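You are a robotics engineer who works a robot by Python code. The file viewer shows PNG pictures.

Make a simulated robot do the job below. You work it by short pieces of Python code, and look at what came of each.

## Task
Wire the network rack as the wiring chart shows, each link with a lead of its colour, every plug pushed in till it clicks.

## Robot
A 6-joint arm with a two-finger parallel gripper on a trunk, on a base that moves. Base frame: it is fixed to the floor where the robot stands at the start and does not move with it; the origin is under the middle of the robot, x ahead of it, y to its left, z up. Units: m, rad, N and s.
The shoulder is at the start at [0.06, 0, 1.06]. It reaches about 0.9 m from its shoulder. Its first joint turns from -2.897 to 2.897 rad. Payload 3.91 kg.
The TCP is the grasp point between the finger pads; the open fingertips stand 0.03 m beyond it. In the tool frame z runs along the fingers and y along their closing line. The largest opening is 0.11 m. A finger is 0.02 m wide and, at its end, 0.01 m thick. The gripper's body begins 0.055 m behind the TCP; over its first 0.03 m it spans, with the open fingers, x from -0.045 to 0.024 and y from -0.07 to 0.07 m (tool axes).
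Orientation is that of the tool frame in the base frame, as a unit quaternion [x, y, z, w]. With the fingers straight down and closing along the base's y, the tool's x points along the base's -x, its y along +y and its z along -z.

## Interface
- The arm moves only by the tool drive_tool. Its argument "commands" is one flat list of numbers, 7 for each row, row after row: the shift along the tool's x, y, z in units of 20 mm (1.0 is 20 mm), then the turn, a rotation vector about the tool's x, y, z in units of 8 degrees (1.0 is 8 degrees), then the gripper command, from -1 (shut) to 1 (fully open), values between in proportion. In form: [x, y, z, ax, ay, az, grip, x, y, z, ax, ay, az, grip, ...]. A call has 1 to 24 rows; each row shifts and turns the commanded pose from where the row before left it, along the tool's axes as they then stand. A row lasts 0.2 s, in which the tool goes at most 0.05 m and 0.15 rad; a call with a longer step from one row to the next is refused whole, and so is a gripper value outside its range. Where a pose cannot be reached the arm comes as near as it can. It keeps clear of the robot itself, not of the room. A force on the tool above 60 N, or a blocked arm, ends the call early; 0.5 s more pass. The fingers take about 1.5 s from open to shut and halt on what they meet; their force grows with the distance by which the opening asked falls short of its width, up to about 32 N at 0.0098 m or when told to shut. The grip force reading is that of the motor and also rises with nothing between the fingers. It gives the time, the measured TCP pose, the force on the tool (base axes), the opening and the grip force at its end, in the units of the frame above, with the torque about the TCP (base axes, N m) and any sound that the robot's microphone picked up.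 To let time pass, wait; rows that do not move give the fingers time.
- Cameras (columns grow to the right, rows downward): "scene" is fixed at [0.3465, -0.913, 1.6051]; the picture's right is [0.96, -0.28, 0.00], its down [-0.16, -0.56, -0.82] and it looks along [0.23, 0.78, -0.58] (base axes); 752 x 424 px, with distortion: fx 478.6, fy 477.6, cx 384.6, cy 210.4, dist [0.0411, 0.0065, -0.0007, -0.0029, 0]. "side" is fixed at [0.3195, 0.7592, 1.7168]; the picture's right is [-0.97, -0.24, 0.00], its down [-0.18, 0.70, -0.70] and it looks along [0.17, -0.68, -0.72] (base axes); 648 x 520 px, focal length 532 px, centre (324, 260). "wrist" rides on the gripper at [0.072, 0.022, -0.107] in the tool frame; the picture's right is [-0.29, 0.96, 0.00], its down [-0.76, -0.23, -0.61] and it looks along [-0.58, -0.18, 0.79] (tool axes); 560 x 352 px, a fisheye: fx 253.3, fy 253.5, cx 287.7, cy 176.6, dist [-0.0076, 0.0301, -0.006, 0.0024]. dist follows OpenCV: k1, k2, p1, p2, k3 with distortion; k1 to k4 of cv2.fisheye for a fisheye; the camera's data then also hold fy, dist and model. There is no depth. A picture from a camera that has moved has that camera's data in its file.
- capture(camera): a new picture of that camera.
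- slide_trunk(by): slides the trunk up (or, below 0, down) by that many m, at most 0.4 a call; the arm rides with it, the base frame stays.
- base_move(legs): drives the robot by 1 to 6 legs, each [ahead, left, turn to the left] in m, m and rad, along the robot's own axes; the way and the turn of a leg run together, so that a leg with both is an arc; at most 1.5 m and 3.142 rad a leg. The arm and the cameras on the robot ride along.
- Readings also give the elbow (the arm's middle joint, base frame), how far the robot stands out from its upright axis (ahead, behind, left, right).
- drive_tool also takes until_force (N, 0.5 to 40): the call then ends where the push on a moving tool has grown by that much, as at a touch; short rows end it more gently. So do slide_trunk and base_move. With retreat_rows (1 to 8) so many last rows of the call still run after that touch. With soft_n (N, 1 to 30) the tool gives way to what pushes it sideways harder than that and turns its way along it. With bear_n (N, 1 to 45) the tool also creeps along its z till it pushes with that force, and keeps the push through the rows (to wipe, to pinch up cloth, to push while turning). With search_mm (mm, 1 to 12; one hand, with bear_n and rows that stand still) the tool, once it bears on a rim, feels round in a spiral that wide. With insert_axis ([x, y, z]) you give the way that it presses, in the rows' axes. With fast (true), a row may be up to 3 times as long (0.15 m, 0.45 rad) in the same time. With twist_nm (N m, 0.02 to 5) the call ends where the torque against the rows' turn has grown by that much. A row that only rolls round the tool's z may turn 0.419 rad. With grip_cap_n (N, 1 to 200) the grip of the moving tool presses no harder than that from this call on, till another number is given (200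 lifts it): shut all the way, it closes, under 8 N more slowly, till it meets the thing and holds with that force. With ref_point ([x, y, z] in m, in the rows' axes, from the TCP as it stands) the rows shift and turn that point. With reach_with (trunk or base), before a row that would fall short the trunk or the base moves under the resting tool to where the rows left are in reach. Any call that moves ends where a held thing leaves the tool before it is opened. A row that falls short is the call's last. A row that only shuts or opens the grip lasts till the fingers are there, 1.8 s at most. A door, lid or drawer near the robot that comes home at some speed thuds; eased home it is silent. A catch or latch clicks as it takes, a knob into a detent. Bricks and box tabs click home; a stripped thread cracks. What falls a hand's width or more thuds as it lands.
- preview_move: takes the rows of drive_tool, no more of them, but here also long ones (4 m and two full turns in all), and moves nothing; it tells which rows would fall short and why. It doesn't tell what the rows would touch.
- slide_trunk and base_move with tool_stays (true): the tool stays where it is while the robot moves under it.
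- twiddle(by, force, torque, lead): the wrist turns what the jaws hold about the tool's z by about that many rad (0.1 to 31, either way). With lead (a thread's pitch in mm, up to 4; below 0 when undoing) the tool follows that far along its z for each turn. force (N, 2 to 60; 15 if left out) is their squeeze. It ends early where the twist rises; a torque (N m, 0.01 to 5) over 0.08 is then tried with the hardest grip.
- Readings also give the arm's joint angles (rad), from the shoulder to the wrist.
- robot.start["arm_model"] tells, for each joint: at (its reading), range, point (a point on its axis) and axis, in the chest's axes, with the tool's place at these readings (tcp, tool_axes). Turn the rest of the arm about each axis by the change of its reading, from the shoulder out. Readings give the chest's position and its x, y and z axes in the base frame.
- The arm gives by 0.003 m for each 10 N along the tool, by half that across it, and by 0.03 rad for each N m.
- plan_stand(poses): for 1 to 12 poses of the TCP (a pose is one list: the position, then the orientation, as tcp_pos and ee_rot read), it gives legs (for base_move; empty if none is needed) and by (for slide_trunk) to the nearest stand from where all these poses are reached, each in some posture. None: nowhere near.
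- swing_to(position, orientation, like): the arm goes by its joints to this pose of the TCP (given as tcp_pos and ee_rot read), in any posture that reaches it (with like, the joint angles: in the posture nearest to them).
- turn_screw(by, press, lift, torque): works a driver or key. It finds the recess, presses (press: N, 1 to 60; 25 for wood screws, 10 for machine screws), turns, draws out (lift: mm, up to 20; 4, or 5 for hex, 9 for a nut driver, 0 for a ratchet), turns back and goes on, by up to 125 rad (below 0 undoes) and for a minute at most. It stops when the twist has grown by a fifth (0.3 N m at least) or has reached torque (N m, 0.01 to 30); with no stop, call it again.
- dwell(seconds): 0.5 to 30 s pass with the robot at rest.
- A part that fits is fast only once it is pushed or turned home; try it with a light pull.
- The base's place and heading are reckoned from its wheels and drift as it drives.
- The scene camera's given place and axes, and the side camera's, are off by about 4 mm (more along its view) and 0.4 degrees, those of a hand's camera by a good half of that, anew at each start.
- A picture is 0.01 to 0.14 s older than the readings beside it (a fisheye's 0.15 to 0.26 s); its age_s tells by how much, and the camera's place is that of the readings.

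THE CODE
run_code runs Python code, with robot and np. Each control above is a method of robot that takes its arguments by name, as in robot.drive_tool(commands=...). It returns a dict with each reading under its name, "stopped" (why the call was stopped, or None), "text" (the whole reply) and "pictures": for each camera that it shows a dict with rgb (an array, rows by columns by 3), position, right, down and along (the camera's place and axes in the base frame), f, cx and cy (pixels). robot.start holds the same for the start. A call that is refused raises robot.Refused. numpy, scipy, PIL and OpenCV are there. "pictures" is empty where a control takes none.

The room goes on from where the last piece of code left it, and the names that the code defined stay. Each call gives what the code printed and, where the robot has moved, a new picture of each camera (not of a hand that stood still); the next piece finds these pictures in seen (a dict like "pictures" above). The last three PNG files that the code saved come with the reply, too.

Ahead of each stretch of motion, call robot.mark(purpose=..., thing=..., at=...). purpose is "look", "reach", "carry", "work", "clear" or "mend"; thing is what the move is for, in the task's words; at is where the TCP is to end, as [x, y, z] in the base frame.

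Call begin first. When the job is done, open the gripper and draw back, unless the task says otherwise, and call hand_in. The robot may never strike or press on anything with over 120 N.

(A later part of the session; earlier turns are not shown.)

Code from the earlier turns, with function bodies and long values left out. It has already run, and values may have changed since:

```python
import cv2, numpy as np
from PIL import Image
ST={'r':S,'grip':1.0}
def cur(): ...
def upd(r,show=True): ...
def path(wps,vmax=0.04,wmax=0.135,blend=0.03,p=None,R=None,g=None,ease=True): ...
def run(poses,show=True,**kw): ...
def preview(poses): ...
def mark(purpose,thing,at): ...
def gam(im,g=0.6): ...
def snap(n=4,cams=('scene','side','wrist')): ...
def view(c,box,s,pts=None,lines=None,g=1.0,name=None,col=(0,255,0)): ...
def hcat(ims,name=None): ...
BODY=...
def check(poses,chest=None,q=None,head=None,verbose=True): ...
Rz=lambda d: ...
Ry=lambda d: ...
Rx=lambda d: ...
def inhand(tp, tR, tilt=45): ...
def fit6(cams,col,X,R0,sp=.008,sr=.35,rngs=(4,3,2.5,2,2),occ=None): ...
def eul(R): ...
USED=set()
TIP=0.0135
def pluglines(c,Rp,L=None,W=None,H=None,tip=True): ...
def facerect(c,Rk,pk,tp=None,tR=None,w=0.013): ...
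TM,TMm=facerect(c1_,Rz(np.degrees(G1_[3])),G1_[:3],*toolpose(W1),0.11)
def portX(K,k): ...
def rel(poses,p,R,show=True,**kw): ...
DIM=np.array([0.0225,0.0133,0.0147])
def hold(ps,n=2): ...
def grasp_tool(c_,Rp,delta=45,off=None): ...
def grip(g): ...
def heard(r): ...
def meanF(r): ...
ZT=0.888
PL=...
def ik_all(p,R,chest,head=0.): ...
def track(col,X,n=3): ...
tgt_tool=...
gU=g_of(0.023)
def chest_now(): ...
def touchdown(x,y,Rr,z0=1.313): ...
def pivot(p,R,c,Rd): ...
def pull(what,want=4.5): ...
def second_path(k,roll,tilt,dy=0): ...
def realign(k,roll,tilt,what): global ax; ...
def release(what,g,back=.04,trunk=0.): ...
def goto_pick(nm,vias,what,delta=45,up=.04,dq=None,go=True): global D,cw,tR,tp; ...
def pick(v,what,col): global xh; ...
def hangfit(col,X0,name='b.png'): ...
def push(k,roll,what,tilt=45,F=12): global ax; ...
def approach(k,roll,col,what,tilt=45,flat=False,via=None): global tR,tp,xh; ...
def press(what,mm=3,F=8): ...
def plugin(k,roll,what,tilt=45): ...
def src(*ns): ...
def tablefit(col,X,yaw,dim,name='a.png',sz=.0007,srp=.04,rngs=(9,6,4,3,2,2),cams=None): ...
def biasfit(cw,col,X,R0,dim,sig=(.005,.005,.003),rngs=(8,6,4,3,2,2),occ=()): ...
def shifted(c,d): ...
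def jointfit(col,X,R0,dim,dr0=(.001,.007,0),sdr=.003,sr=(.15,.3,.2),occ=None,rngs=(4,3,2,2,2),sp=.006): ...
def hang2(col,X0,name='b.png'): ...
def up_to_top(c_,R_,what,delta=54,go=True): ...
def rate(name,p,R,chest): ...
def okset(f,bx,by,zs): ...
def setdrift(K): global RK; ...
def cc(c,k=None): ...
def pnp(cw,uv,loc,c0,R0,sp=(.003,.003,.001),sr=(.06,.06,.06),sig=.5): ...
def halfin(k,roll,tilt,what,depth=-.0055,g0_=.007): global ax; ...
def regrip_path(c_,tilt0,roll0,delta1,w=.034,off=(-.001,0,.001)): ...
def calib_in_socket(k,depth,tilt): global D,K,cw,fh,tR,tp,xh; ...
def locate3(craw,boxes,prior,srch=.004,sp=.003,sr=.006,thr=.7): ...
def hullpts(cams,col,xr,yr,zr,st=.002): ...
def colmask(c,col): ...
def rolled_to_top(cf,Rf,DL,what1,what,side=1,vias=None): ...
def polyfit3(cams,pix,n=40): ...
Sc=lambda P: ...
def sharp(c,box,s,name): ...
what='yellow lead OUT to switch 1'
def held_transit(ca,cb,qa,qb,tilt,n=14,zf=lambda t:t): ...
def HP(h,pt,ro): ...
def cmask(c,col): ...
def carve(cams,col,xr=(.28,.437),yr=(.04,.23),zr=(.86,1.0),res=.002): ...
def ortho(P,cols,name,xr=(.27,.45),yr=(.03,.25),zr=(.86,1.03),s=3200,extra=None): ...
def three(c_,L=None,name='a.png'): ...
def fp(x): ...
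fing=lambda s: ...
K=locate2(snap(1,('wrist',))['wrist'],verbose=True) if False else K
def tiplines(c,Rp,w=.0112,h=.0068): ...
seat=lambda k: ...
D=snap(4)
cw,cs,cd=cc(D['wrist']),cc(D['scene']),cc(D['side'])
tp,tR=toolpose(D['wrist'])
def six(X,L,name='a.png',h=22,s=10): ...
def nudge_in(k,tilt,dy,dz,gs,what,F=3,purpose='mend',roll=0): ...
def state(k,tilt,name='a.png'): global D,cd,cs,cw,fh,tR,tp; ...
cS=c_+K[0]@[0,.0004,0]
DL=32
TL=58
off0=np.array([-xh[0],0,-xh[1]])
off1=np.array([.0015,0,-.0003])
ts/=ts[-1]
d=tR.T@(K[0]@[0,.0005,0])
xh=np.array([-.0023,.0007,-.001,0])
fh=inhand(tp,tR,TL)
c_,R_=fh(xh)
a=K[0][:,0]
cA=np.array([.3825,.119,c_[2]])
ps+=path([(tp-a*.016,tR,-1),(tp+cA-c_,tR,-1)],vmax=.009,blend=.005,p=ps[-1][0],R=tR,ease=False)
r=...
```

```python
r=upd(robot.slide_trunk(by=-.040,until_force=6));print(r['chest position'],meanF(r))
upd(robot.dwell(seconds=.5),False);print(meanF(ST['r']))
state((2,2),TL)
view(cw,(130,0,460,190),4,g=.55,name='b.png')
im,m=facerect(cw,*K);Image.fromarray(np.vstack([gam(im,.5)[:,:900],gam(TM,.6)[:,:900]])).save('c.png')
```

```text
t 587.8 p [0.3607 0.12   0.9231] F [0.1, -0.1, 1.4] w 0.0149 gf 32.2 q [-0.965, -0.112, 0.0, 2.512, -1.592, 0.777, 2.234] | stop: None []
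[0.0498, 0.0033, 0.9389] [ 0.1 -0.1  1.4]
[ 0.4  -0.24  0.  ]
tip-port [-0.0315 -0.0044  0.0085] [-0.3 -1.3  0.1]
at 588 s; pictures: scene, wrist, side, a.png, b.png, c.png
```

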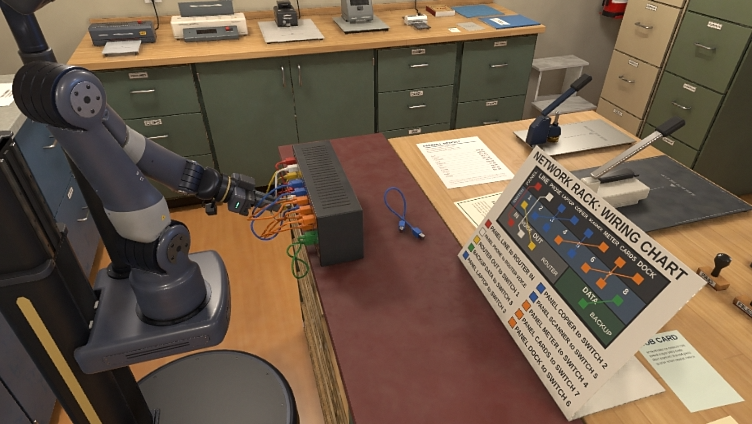

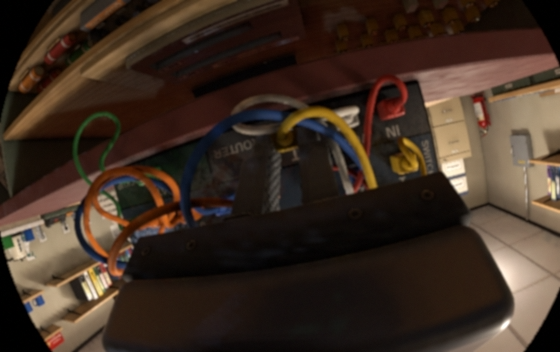

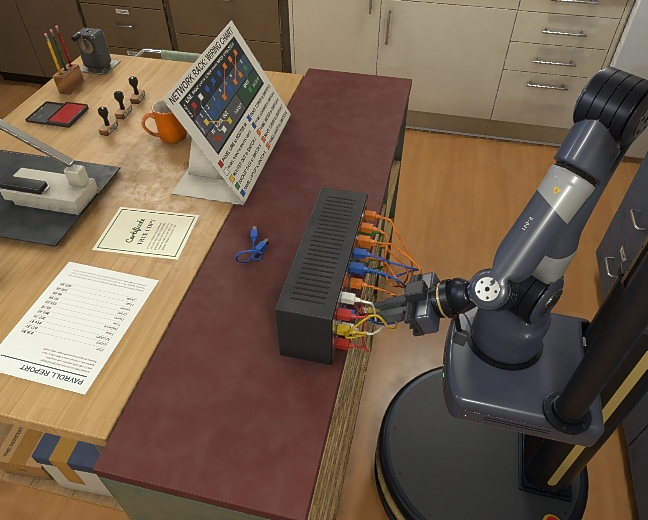

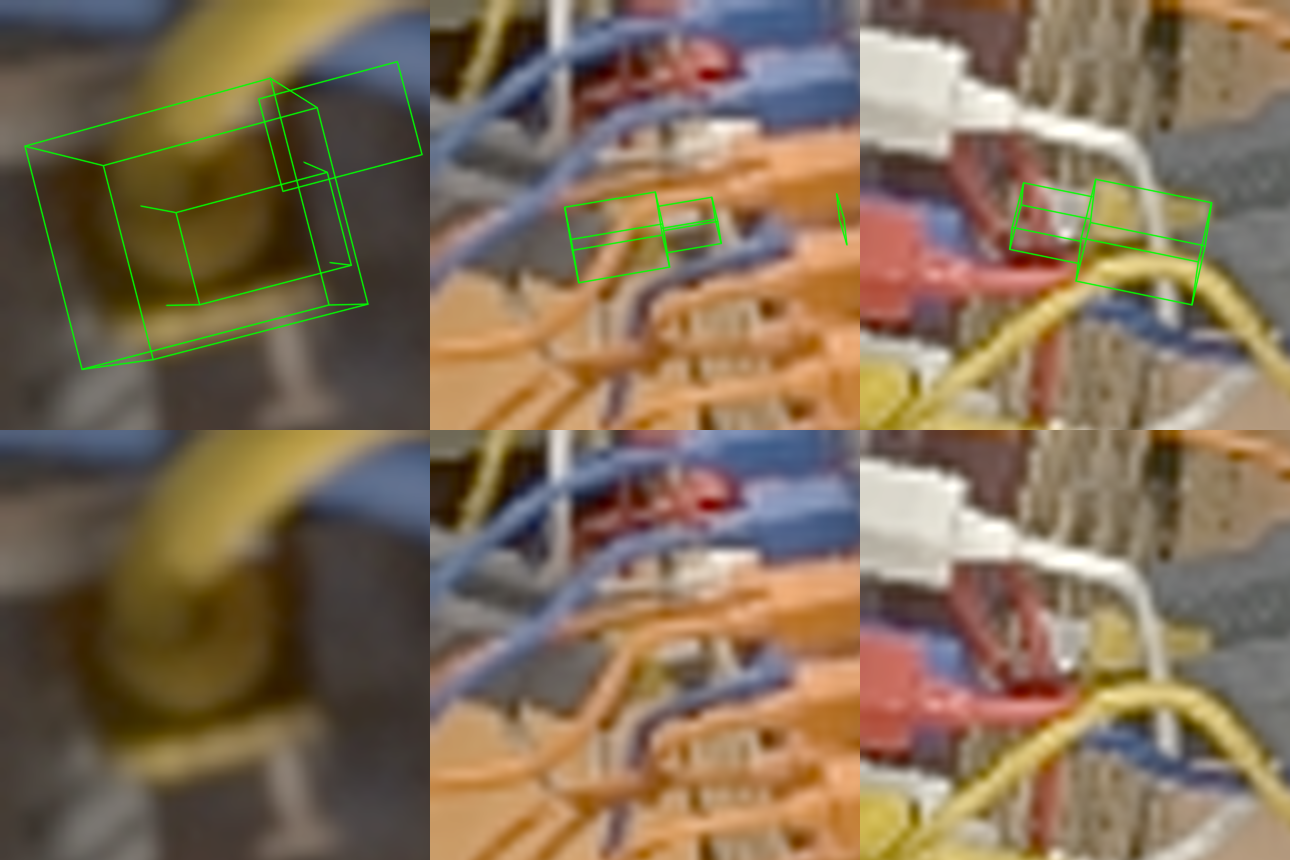

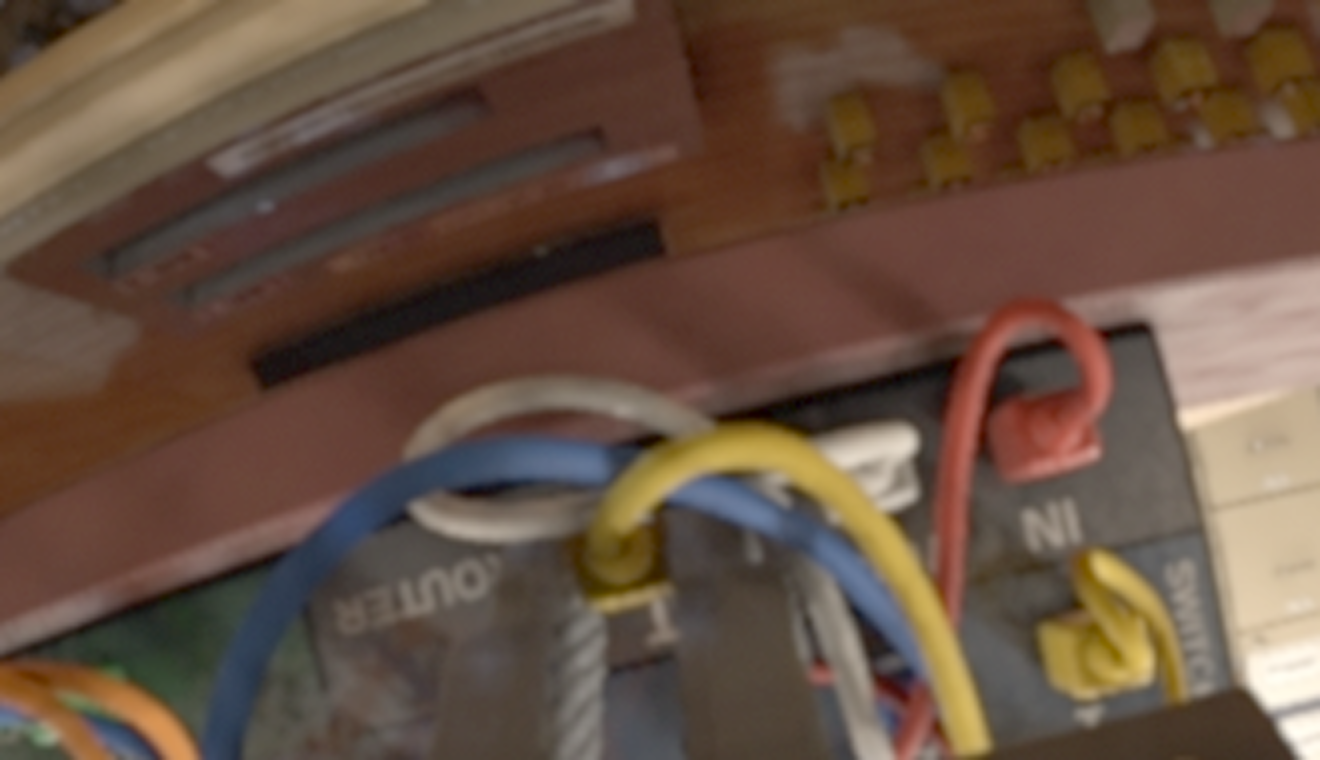

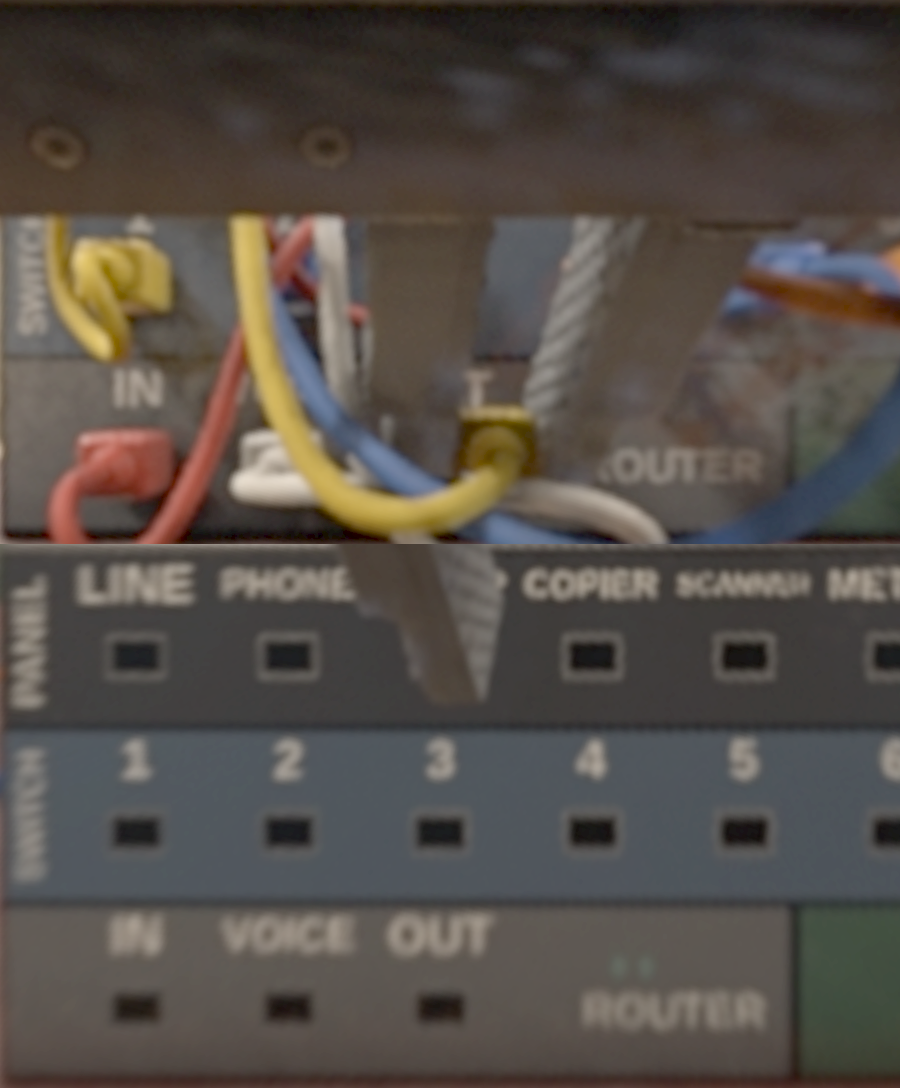

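```python
k=(2,2);K6=K
bx=[(100,366,172,420),(612,440,690,490),(690,440,772,495),(8,270,46,350),(466,366,500,408)]
K=locate3(D['wrist'],bx,K6);print(portX(K,k),eul(K[0]),portX(K6,k));K7=K
fin=tgt_tool(K,k,0.006,0,xh,TL)
ps=path([(fin[0]+[-.012,-.001,.001],fin[1],-1),(*fin,-1)],vmax=.008,blend=.005,p=tp,R=tR);o=check(ps)
mark('carry',what+', second plug',fin[0]);r=rel(hold(ps,3),tp,tR);print('F',meanF(r))
state(k,TL)
im,m=facerect(cw,*K);Image.fromarray(np.vstack([gam(im,.5)[:,:900],gam(TM,.6)[:,:900]])).save('c.png')
```

```text
scores [0.92, 0.92, 0.82, 0.95, 0.89] used 5 shift [0.001  0.0001 0.0004] rot [ 0.0027 -0.0001 -0.0006] res px [ 0.11 -0.03 -0.12  0.01  0.12  0.07 -0.06  0.02 -0.05 -0.08]
[0.4404 0.1238 0.9023] [1.5 0.3 0.1] [0.4394 0.1237 0.902 ]
{'n': 5, 'err': np.float64(0.0), 'elbx': np.float64(0.019), 'step': array([0.04, 0.02, 0.01, 0.04, 0.03, 0.02]), 'marg': array([1.92, 1.36, 0.15, 1.14, 1.25, 0.73]), 'q': array([-0.82, -0.03,  2.46, -1.72,  0.67,  2.27]), 'minq5': np.float64(0.57), 'clr': {('rack', 'fing'): (0.022, 4), ('table', 'fing'): (0.013, 4)}}
t 589.9 p [0.3856 0.1236 0.9173] F [-0.6, -0.2, -0.1] w 0.0149 gf 31.7 q [-0.822, -0.019, 0.0, 2.47, -1.749, 0.67, 2.309] | stop: None ['mean force: [-0.76, -0.41, -0.04]', "joints allow a turn about the tool's z of: [0.698, -5.236]"]
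F [-0.76 -0.41 -0.04]
tip-port [-0.0059 -0.0003 -0.0016] [ 0.1 -0.1  0.1]
at 590 s; pictures: scene, wrist, side, a.png, c.png
```

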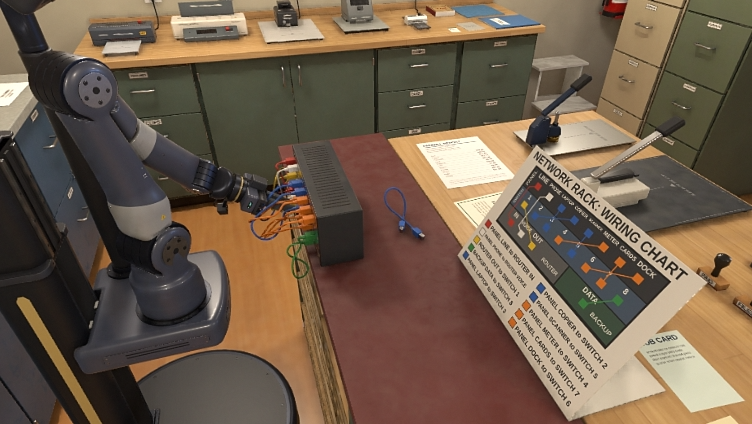

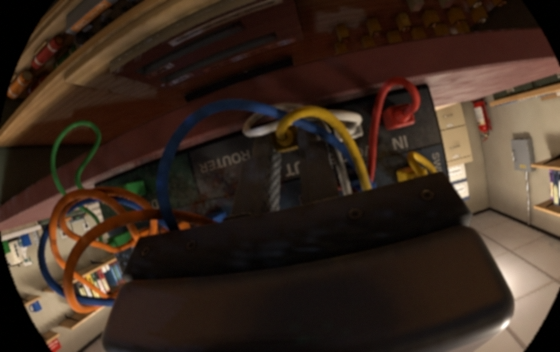

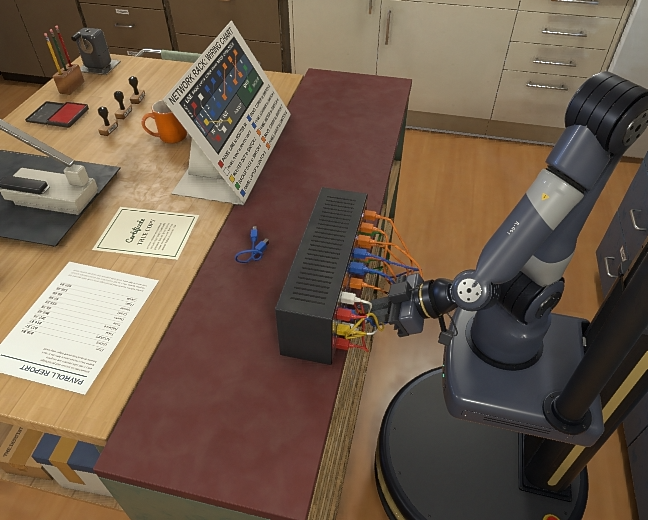

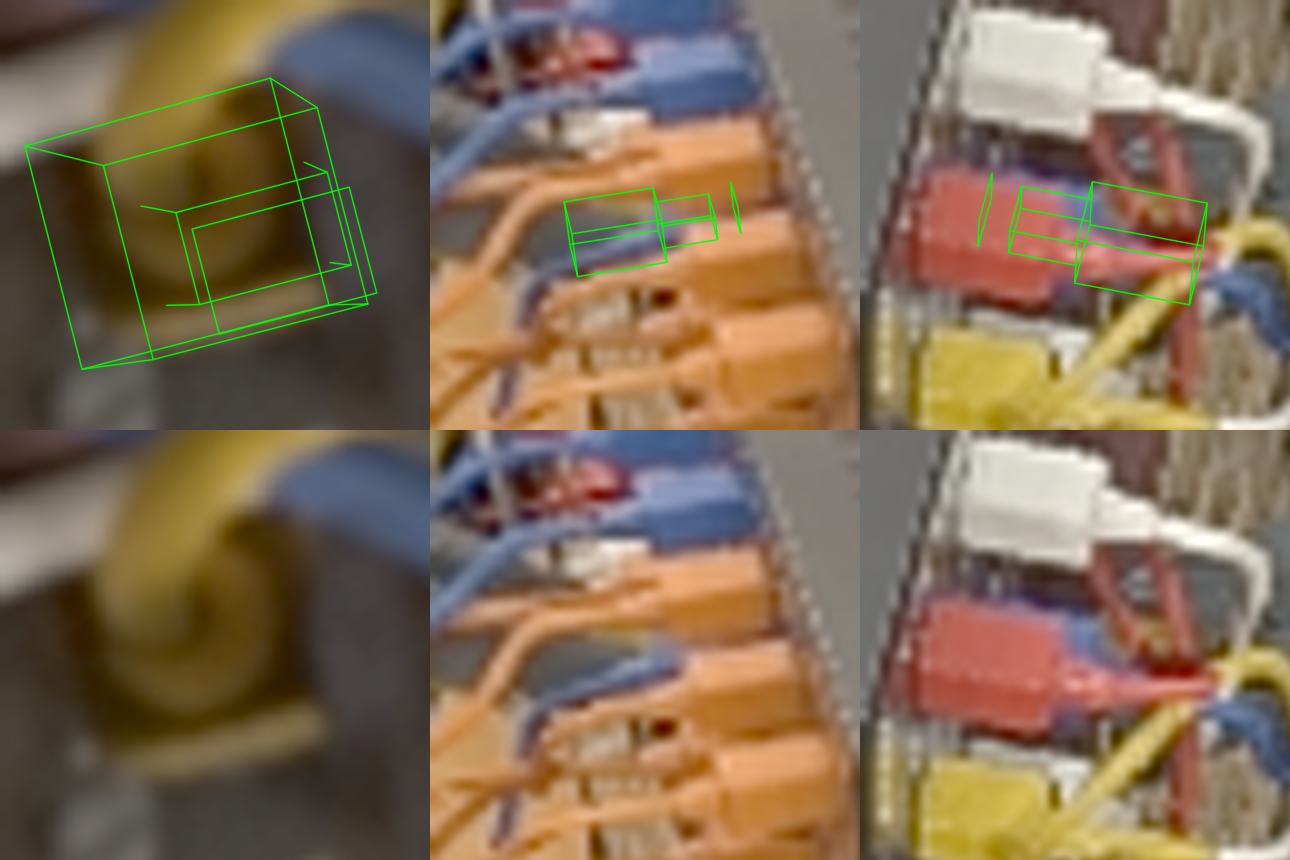

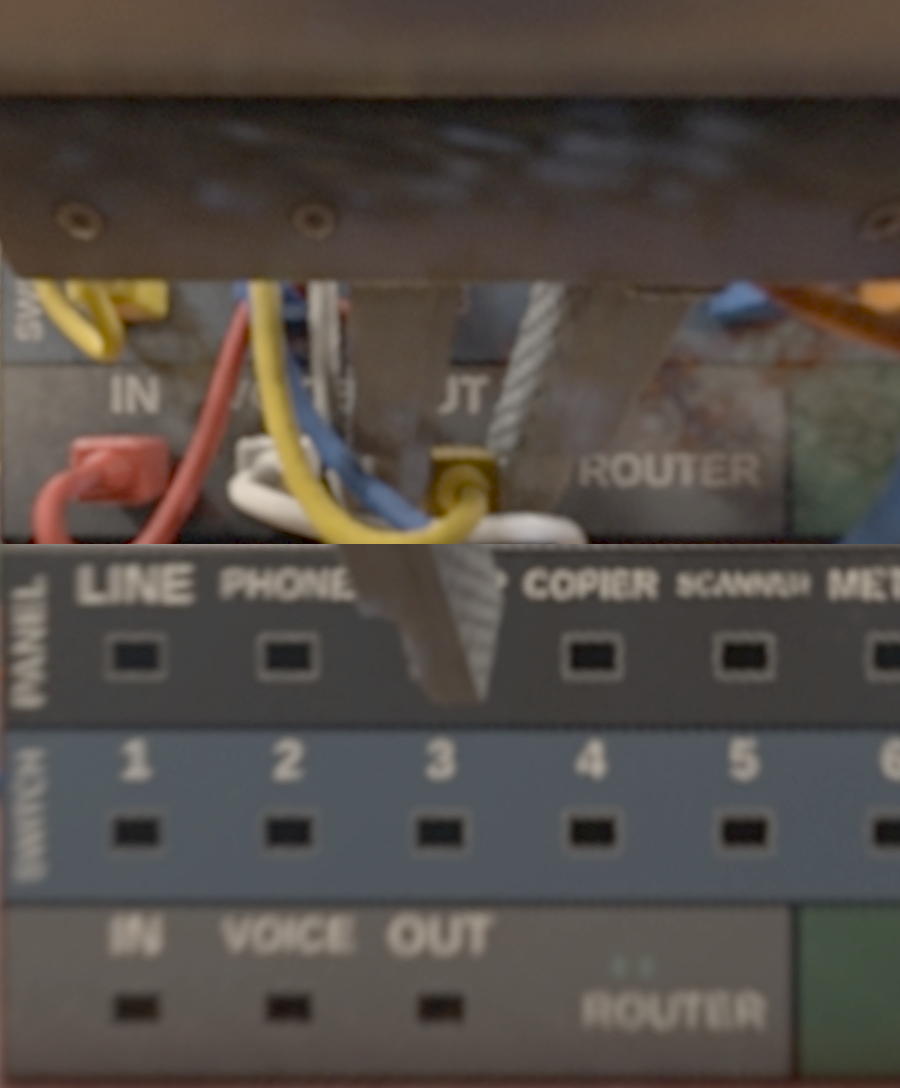

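```python
bx=[(100,366,172,420),(578,440,680,495),(680,440,772,495),(8,290,46,350),(448,366,496,416)]
K=locate3(D['wrist'],bx,K7);fh=inhand(tp,tR,TL);c_,R_=fh(xh);print('tip-port',K[0].T@(c_+R_[:,0]*(TIP+DIM[0]/2)-portX(K,k)))
if np.linalg.norm(portX(K,k)-portX(K7,k))<.003:
    ok=plugin(k,0,what+', second plug',TL);print(ok)
```

```text
scores [0.91, 0.81, 0.77, 0.9, 0.94] used 5 shift [ 0.001   0.0007 -0.0011] rot [-0.0008 -0.0001  0.0017] res px [-0.02 -0.1   0.14 -0.33 -0.11  0.09 -0.01  0.05  0.01  0.22]
tip-port [-0.007  -0.001  -0.0006]
t 592.2 p [0.4024 0.1235 0.9169] F [1.9, -2.0, 3.1] w 0.0149 gf 32.2 q [-0.764, 0.014, 0.0, 2.435, -1.796, 0.642, 2.309] | stop: stopped in row 9: the force on the tool changed by as much as was asked; the commanded pose now lies on the row's line, as far along as the tool got ["joints allow a turn about the tool's z of: [0.698, -5.236]", "stopped in row 9: the force on the tool changed by as much as was asked; the commanded pose now lies on the row's line, as far along as the tool got"]
short of home 0.0048 [0.0, -0.12, -0.11]
NO SNAP
False
at 592 s; pictures: scene, wrist, side
```

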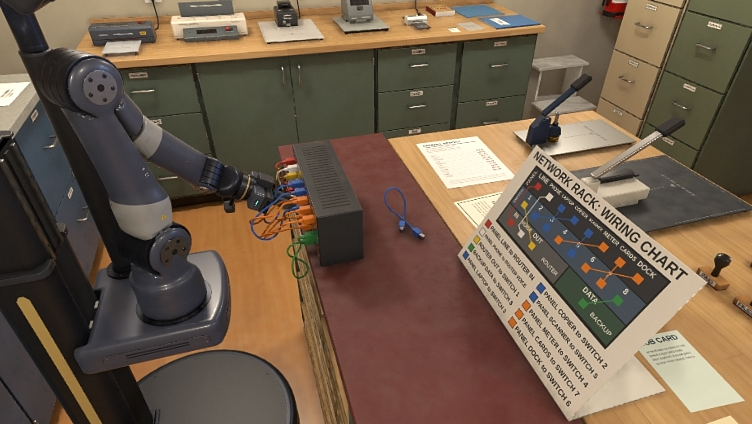

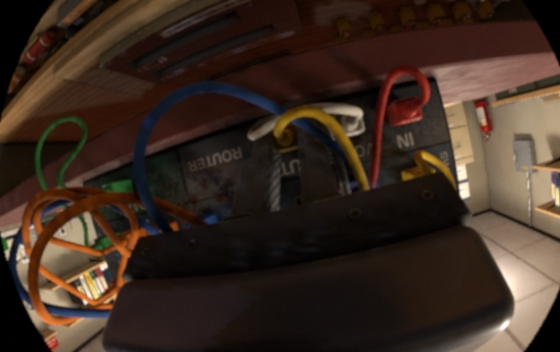

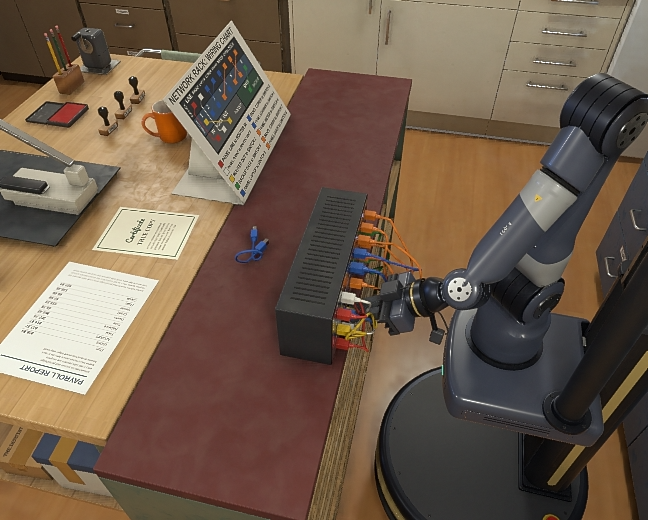

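```python
state(k,TL)
K8=locate3(D['wrist'],bx[:3]+bx[4:],K);c_,R_=fh(xh);print('tip-port',K8[0].T@(c_+R_[:,0]*(TIP+DIM[0]/2)-portX(K8,k)),eul(K8[0].T@R_))
hcat([view(cs,(235,160,315,235),8,g=.8),view(cd,(335,255,425,345),7,g=.8)],'b.png')
print(ST['r']['wrist_torque'],ST['r']['contact_force'])
```

```text
tip-port [ 0.0075 -0.0007  0.0007] [-0.3 -0.3 -0.4]
scores [0.89, 0.84, 0.78, 0.56] used 3 shift [-0.0017 -0.0003 -0.0008] rot [ 0.0004 -0.      0.0013] res px [-0.03  0.03  0.11 -0.26 -0.08  0.22]
tip-port [ 0.0092 -0.0004  0.0015] [-0.3 -0.3 -0.4]
[0.0, -0.12, -0.11] [1.9, -2.0, 3.1]
at 592 s; pictures: a.png, b.png
```

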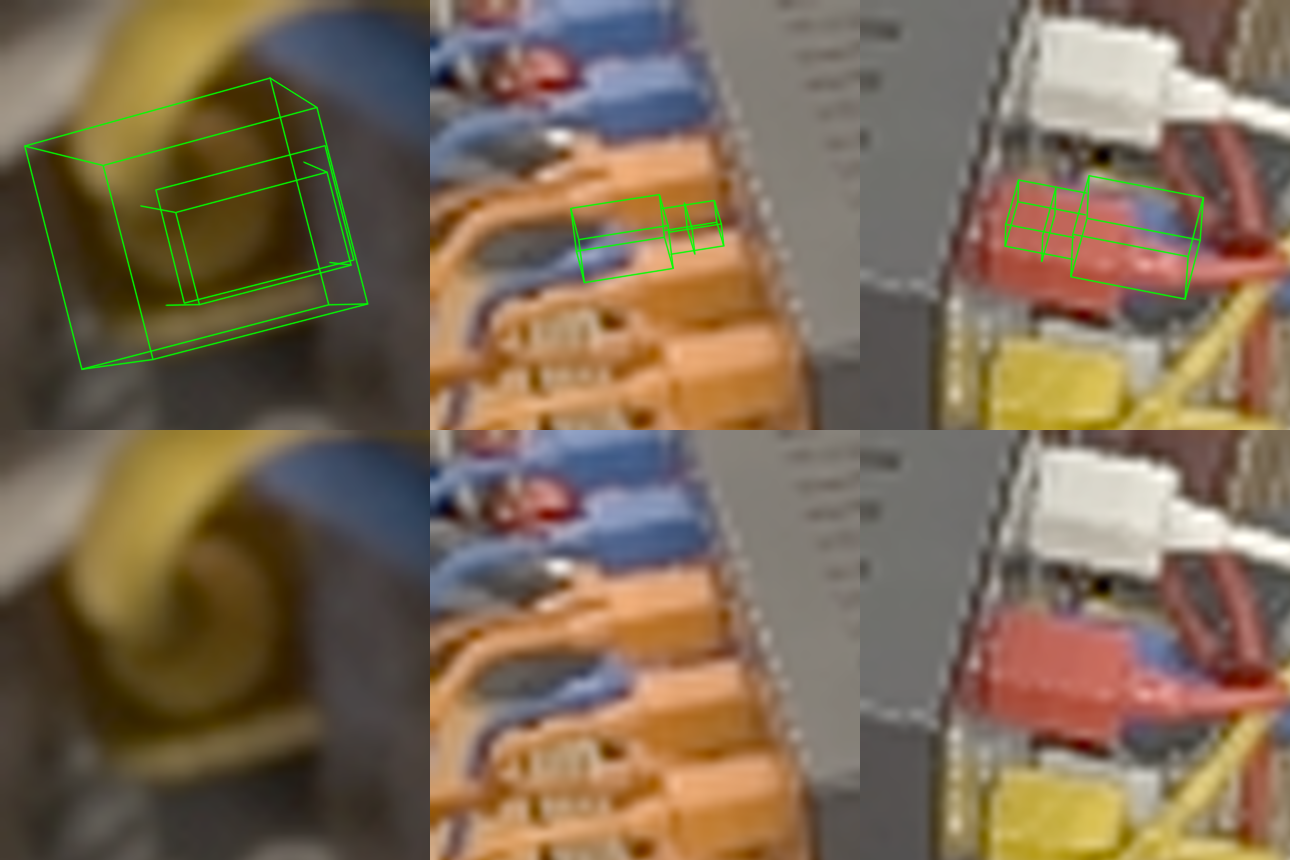

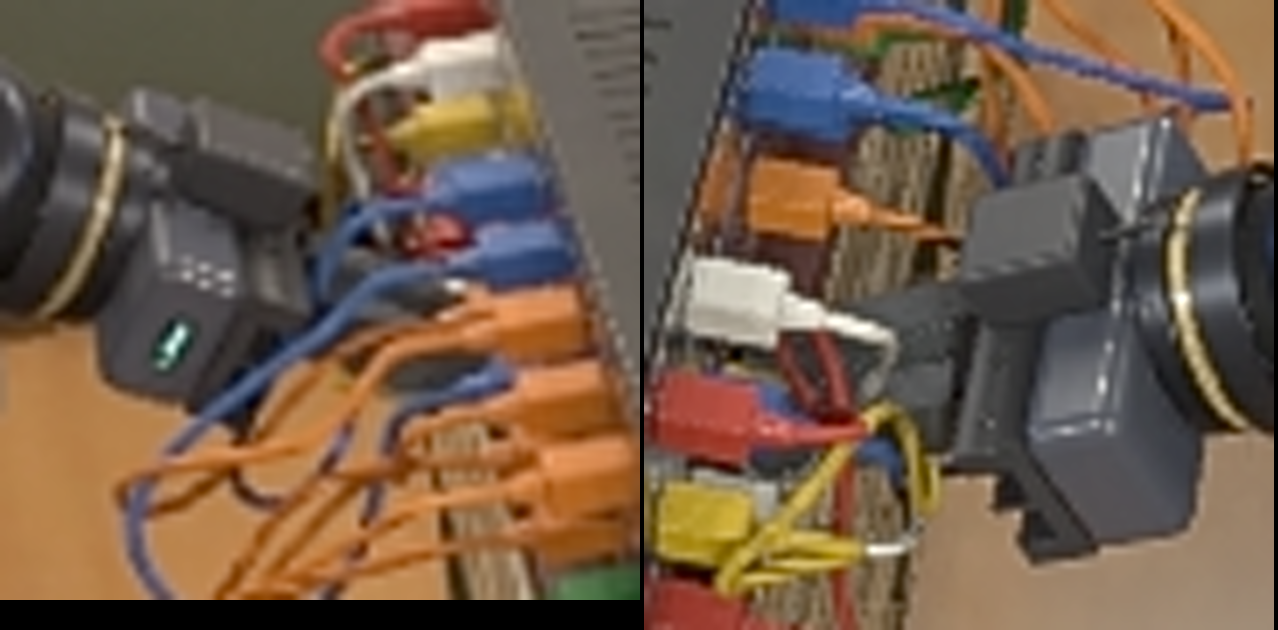

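```python
p0=cur()[0];ax=tR.T@K[0][:,0];lat=tR.T@(K[0]@[0,-.0003,.0004])
mark('work',what+', second plug',p0+K[0][:,0]*.004)
rows=[*map(float,(ax*.001+lat)/.02),0,0,0,-1]+[*map(float,ax*.002/.02),0,0,0,-1]*4+[0,0,0,0,0,0,-1]*2
r=upd(robot.drive_tool(commands=rows,until_force=18));print((cur()[0]-p0)@K[0],meanF(r),heard(r))
if heard(r):
    f=pull(what+', second plug')
    if f>2: USED.add(k);print('held')
```

```text
t 593.7 p [0.4046 0.1238 0.9181] F [-15.5, -0.4, 3.9] w 0.0146 gf 32.0 q [-0.738, 0.016, 0.0, 2.423, -1.796, 0.614, 2.286] | stop: None ['mean force: [-15.24, -1.23, 3.31]', "joints allow a turn about the tool's z of: [0.698, -5.236]", 'heard: snap']
[0.0022 0.0002 0.0012] [-15.24  -1.23   3.31] ['heard: snap']
pull 0.007 F [0.9  0.08 1.97] moved [-0.0001 -0.0001  0.    ] [] None
pull 0.0015 F [ 6.18 -0.33 -0.08] moved [-0.0002  0.     -0.0001] [] None
held
at 596 s; pictures: scene, wrist, side
```

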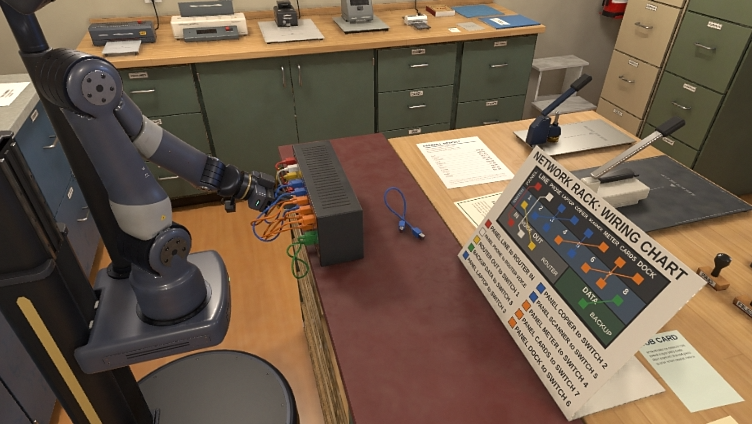

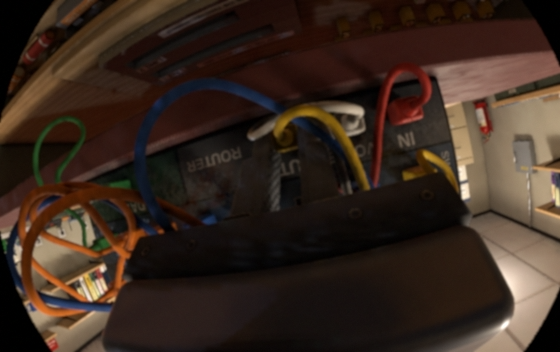

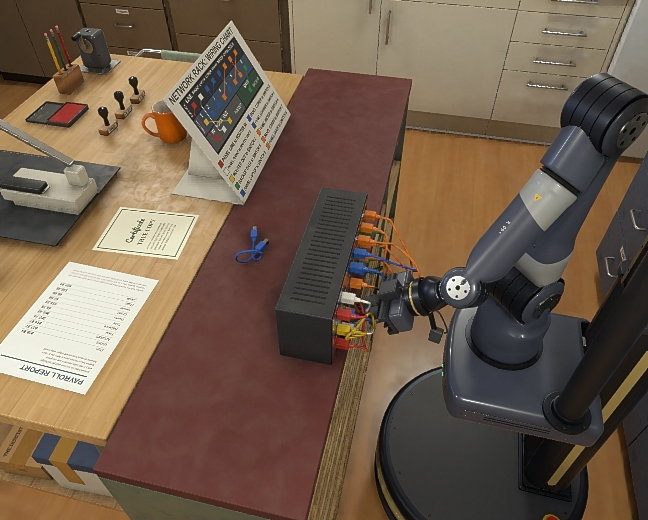

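```python
D=snap(6);cs,cd=cc(D['scene']),cc(D['side'])
for nm,pit in(('B1',0),('B2',-12)):
    c0=np.r_[PL[nm][0],.889];c_,R_,o=fit6([cs,cd],'blue',c0,Rz(PL[nm][1])@Ry(pit),rngs=(3,2,2));print(nm,c_,eul(R_),round(o['med'],2),o['n'])
    if nm=='B1': cB,RB=c_,R_
    else: cB2,RB2=c_,R_
L=pluglines(cB,RB)+pluglines(cB2,RB2)
hcat([view(cs,(375,180,435,245),10,g=.8,lines=L),view(cd,(225,218,280,272),12,g=.8,lines=L)],'a.png')
hcat([view(cs,(375,180,435,245),10,g=.8),view(cd,(225,218,280,272),12,g=.8)],'b.png')
print(BODY.min(0),BODY.max(0),len(BODY))
```

```text
B1 [ 0.6883 -0.0458  0.8896] [-73.4  -4.4   1.8] 0.08 [13, 15]
B2 [ 0.6599 -0.0125  0.8903] [-108.1   -7.9    4.4] 0.13 [13, 18]
[-0.045 -0.07  -0.16 ] [ 0.1    0.07  -0.055] 216
at 596 s; pictures: a.png, b.png
```

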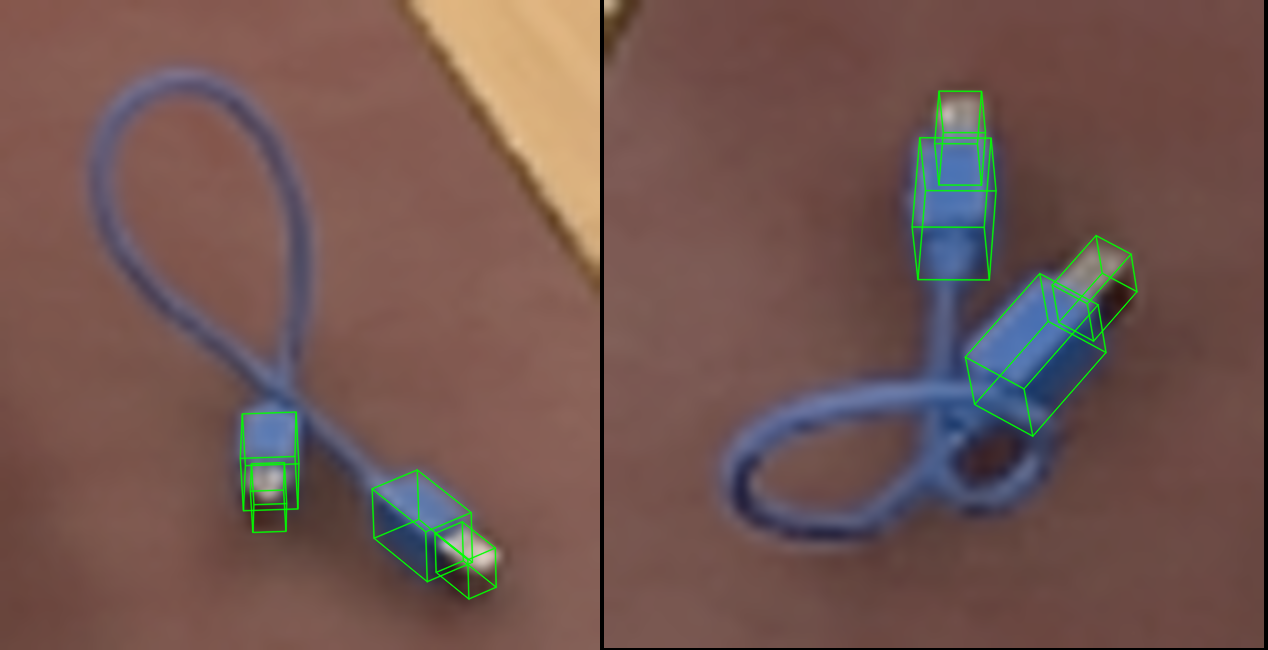

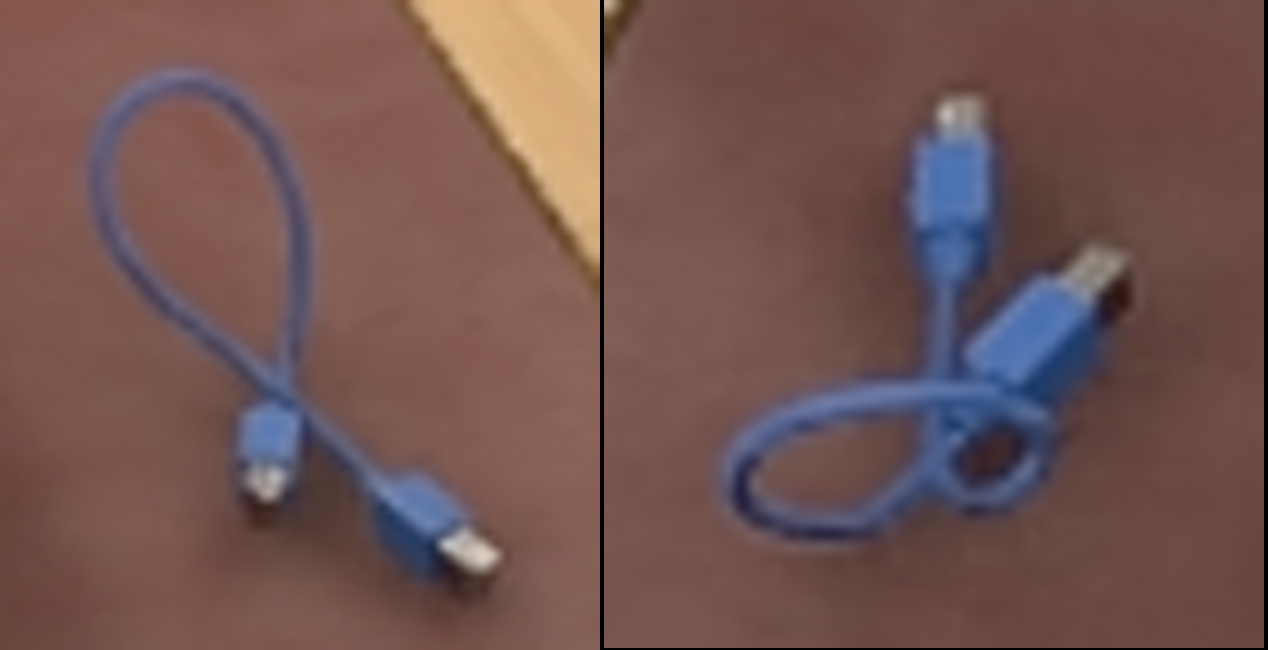

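```python
sc=np.array([(378,485),(300,405),(200,330),(130,265),(100,190),(115,115),(180,78),(250,115),(295,200),(300,290),(285,370),(272,410)])/10+[375,180]
sd=(np.array([(945,280),(940,400),(925,470),(880,520),(800,530),(745,500),(745,450),(800,412),(900,392),(1000,398),(1043,430),(1030,480),(985,505),(945,470),(960,420)])-[604,0])/12+[225,218]
sd2=(np.array([(945,280),(940,400),(950,480),(985,505),(1030,480),(1043,430),(1000,398),(900,392),(800,412),(745,450),(745,500),(800,530),(880,520),(925,470),(965,415)])-[604,0])/12+[225,218]
for s_ in(sd,sd2):
    P=polyfit3([cs,cd],[sc,s_]);print('mean gap',P[:,3].mean().round(4));
LP=P[:,:3];print(P[::8].round(3))
ch=np.array([.05,.004,1.14]);hd=chest_now()[1]
for d in(60,66,72):
    pg,Rg=grasp_tool(np.r_[cB[:2],ZT],Rz(-73.4),d);cam=pg+Rg@[.072,.022,-.107]
    print(d,'cam-loop',np.linalg.norm(LP-cam,axis=1).min().round(3),cam.round(3),rate('pick',pg,Rg,ch),end=' ')
    for nm,c,h in(('hover',(.522,.115,1.338),-90),('mid',(.455,.095,1.12),-55),('set',(.497,.085,1.03),-20)):
        p_,R_=grasp_tool(np.array(c),Rz(h),d);print(rate(nm,p_,R_,ch),ik_all(p_,R_,ch,hd)[0][5].round(2),end=' ')
    print()
```

```text
mean gap 0.0046
mean gap 0.0005
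[[ 0.683 -0.028  0.888  0.002]
 [ 0.674 -0.005  0.895  0.   ]
 [ 0.664  0.019  0.895  0.   ]
 [ 0.65   0.038  0.904  0.001]
 [ 0.637  0.039  0.922  0.001]
 [ 0.637  0.05   0.943  0.   ]
 [ 0.65   0.06   0.952  0.001]
 [ 0.666  0.065  0.948  0.   ]
 [ 0.681  0.062  0.931  0.   ]
 [ 0.688  0.052  0.91   0.   ]
 [ 0.683  0.039  0.889  0.001]
 [ 0.673  0.021  0.882  0.   ]
 [ 0.667  0.006  0.89   0.002]]
60 cam-loop 0.031 [0.672 0.086 0.972] pick(1.17,0.90,e0.37) hover !P(0.81,2.07,e0.18) 1.87 mid(1.82,1.17,e0.10) 1.8 set(2.04,0.52,e0.14) 1.4 
66 cam-loop 0.038 [0.675 0.077 0.985] pick(1.15,0.88,e0.37) hover !P(0.81,2.04,e0.18) 1.87 mid(1.80,1.15,e0.10) 1.68 set(1.98,0.57,e0.14) 1.11 
72 cam-loop 0.049 [0.678 0.067 0.998] pick(1.13,0.89,e0.37) hover !P(0.82,2.01,e0.17) 1.87 mid(1.77,1.15,e0.10) 1.56 set(1.91,0.66,e0.15) 0.9
at 596 s; pictures: none, as the robot has not moved
```

```python
print({k_:v for k_,v in robot.start.items() if k_ not in('pictures','arm_model','text')})
print(robot.start['text'][:1500])
print(ST['r']['text'])
```

```text
{'stopped': None, 'time': 0.0, 'tcp_pos': [0.3968, 0.031, 1.2227], 'ee_rot': [0.0, 1.0, 0.0, 0.0], 'contact_force': [0.0, 0.3, -0.9], 'wrist_torque': [-0.01, -0.01, -0.05], 'gripper_width': 0.1101, 'grip_force': 0.1, 'joint angles': [-0.091, 0.084, 0.0, 1.391, 0.0, 1.667, 0.091], 'elbow': [0.0596, -0.001, 1.4255], 'trunk travel left (down, up)': [-0.5, 0.09], 'robot x, y, heading': [-0.001, -0.0002, 0.001], 'stands out': [0.442, 0.296, 0.296, 0.296], 'chest position': [0.0007, -0.0005, 1.0587], 'chest axes': [[1.0, 0.0, -0.0002], [0.0, 1.0, -0.0005], [0.0002, 0.0005, 1.0]]}
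time: 0.0
tcp_pos: [0.3968, 0.031, 1.2227]
ee_rot: [0.0, 1.0, 0.0, 0.0]
contact_force: [0.0, 0.3, -0.9]
wrist_torque: [-0.01, -0.01, -0.05]
gripper_width: 0.1101
grip_force: 0.1
joint angles: [-0.091, 0.084, 0.0, 1.391, 0.0, 1.667, 0.091]
elbow: [0.0596, -0.001, 1.4255]
trunk travel left (down, up): [-0.5, 0.09]
robot x, y, heading: [-0.001, -0.0002, 0.001]
stands out: [0.442, 0.296, 0.296, 0.296]
chest position: [0.0007, -0.0005, 1.0587]
chest axes: [[1.0, 0.0, -0.0002], [0.0, 1.0, -0.0005], [0.0002, 0.0005, 1.0]]
time: 595.5
tcp_pos: [0.4044, 0.1238, 0.918]
ee_rot: [-0.012, 0.876, 0.005, 0.482]
contact_force: [6.5, 0.5, -0.3]
mean force: [6.18, -0.33, -0.08]
wrist_torque: [-0.01, -0.08, -0.03]
gripper_width: 0.0146
grip_force: 32.1
joint angles: [-0.749, 0.01, 0.0, 2.429, -1.794, 0.623, 2.295]
elbow: [0.0919, -0.0151, 1.3033]
joints allow a turn about the tool's z of: [0.698, -5.236]
trunk travel left (down, up): [-0.38, 0.21]
robot x, y, heading: [0.047, -0.0004, 0.013]
stands out: [0.387, 0.296, 0.296, 0.296]
chest position: [0.0491, 0.0034, 0.9392]
chest axes: [[0.9999, 0.0131, -0.0004], [-0.0131, 0.9999, -0.0006], [0.0004, 0.0006, 1.0]]
at 596 s; pictures: none, as the robot has not moved
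```

```python
ch=np.array([.05,.004,1.143])
for d in(66,70):
  for h,ro in((-90,0),(-105,15),(-115,25),(-130,40)):
    Rp_=Rz(h)@Rx(ro);c=np.array([.52,.165,1.338])+Rz(h)[:,0]*.05
    p_,R_=grasp_tool(c,Rp_,d);q,e=ik_all(p_,R_,ch,hd);print(d,h,ro,c.round(3),R_[:,2].round(2),q.round(2),round(e,4))
```

```text
66 -90 0 [0.52  0.115 1.338] [ 0.   -0.41 -0.91] [-0.45  0.44  0.83 -0.42  2.03  1.88] 0.0
66 -105 15 [0.507 0.117 1.338] [ 0.12 -0.45 -0.88] [-0.52  0.35  0.99 -0.5   1.91  2.28] 0.0
66 -115 25 [0.499 0.12  1.338] [ 0.18 -0.53 -0.83] [-0.59  0.32  1.05 -0.6   1.89  2.55] 0.0
66 -130 40 [0.488 0.127 1.338] [ 0.19 -0.69 -0.7 ] [-0.69  0.36  1.09 -0.78  1.97  2.92] 0.0
70 -90 0 [0.52  0.115 1.338] [ 0.   -0.34 -0.94] [-0.42  0.43  0.84 -0.35  2.01  1.88] 0.0
70 -105 15 [0.507 0.117 1.338] [ 0.15 -0.39 -0.91] [-0.5   0.31  1.01 -0.45  1.86  2.27] 0.0
70 -115 25 [0.499 0.12  1.338] [ 0.22 -0.48 -0.85] [-0.58  0.28  1.09 -0.56  1.83  2.55] 0.0
70 -130 40 [0.488 0.127 1.338] [ 0.24 -0.65 -0.72] [-0.7   0.32  1.13 -0.76  1.9   2.93] 0.0
at 596 s; pictures: none, as the robot has not moved
```

```python
p,R=cur();pe=p-R[:,2]*.046+[0,-.004,0]
ps=path([(p-R[:,2]*.02,R,gU),(pe,R,gU)],g=gU,vmax=.014,blend=.005);o=check(ps)
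mark('clear',what+', second plug',pe+[0,0,.2]);r=grip(gU);r=run(ps);print(meanF(r))
D=snap(3);cw=cc(D['wrist']);W7=cw;view(cw,(130,0,460,220),3.5,g=.5,name='a.png')
```

```text
{'n': 5, 'err': np.float64(0.0), 'elbx': np.float64(-0.001), 'step': array([0.04, 0.05, 0.01, 0.09, 0.03, 0.07]), 'marg': array([1.95, 1.27, 0.19, 1.11, 1.28, 0.74]), 'q': array([-0.91, -0.19,  2.46, -1.46,  0.73,  2.01]), 'minq5': np.float64(0.53), 'clr': {('rack', 'fing'): (0.01, 0), ('table', 'fing'): (0.015, 0)}}
t 596.5 p [0.4035 0.1252 0.9184] F [0.8, -0.3, -0.1] w 0.0228 gf 0.1 q [-0.749, 0.009, 0.0, 2.429, -1.796, 0.623, 2.295] | stop: None ['mean force: [0.44, 0.23, 0.55]', "joints allow a turn about the tool's z of: [0.698, -5.236]"]
t 598.0 p [0.3644 0.1176 0.9433] F [-0.6, 0.7, -0.4] w 0.0228 gf 0.1 q [-0.915, -0.206, 0.0, 2.464, -1.449, 0.733, 2.0] | stop: None ["joints allow a turn about the tool's z of: [0.873, -4.887]"]
[-0.6  0.7 -0.4]
at 598 s; pictures: scene, wrist, side, a.png
```

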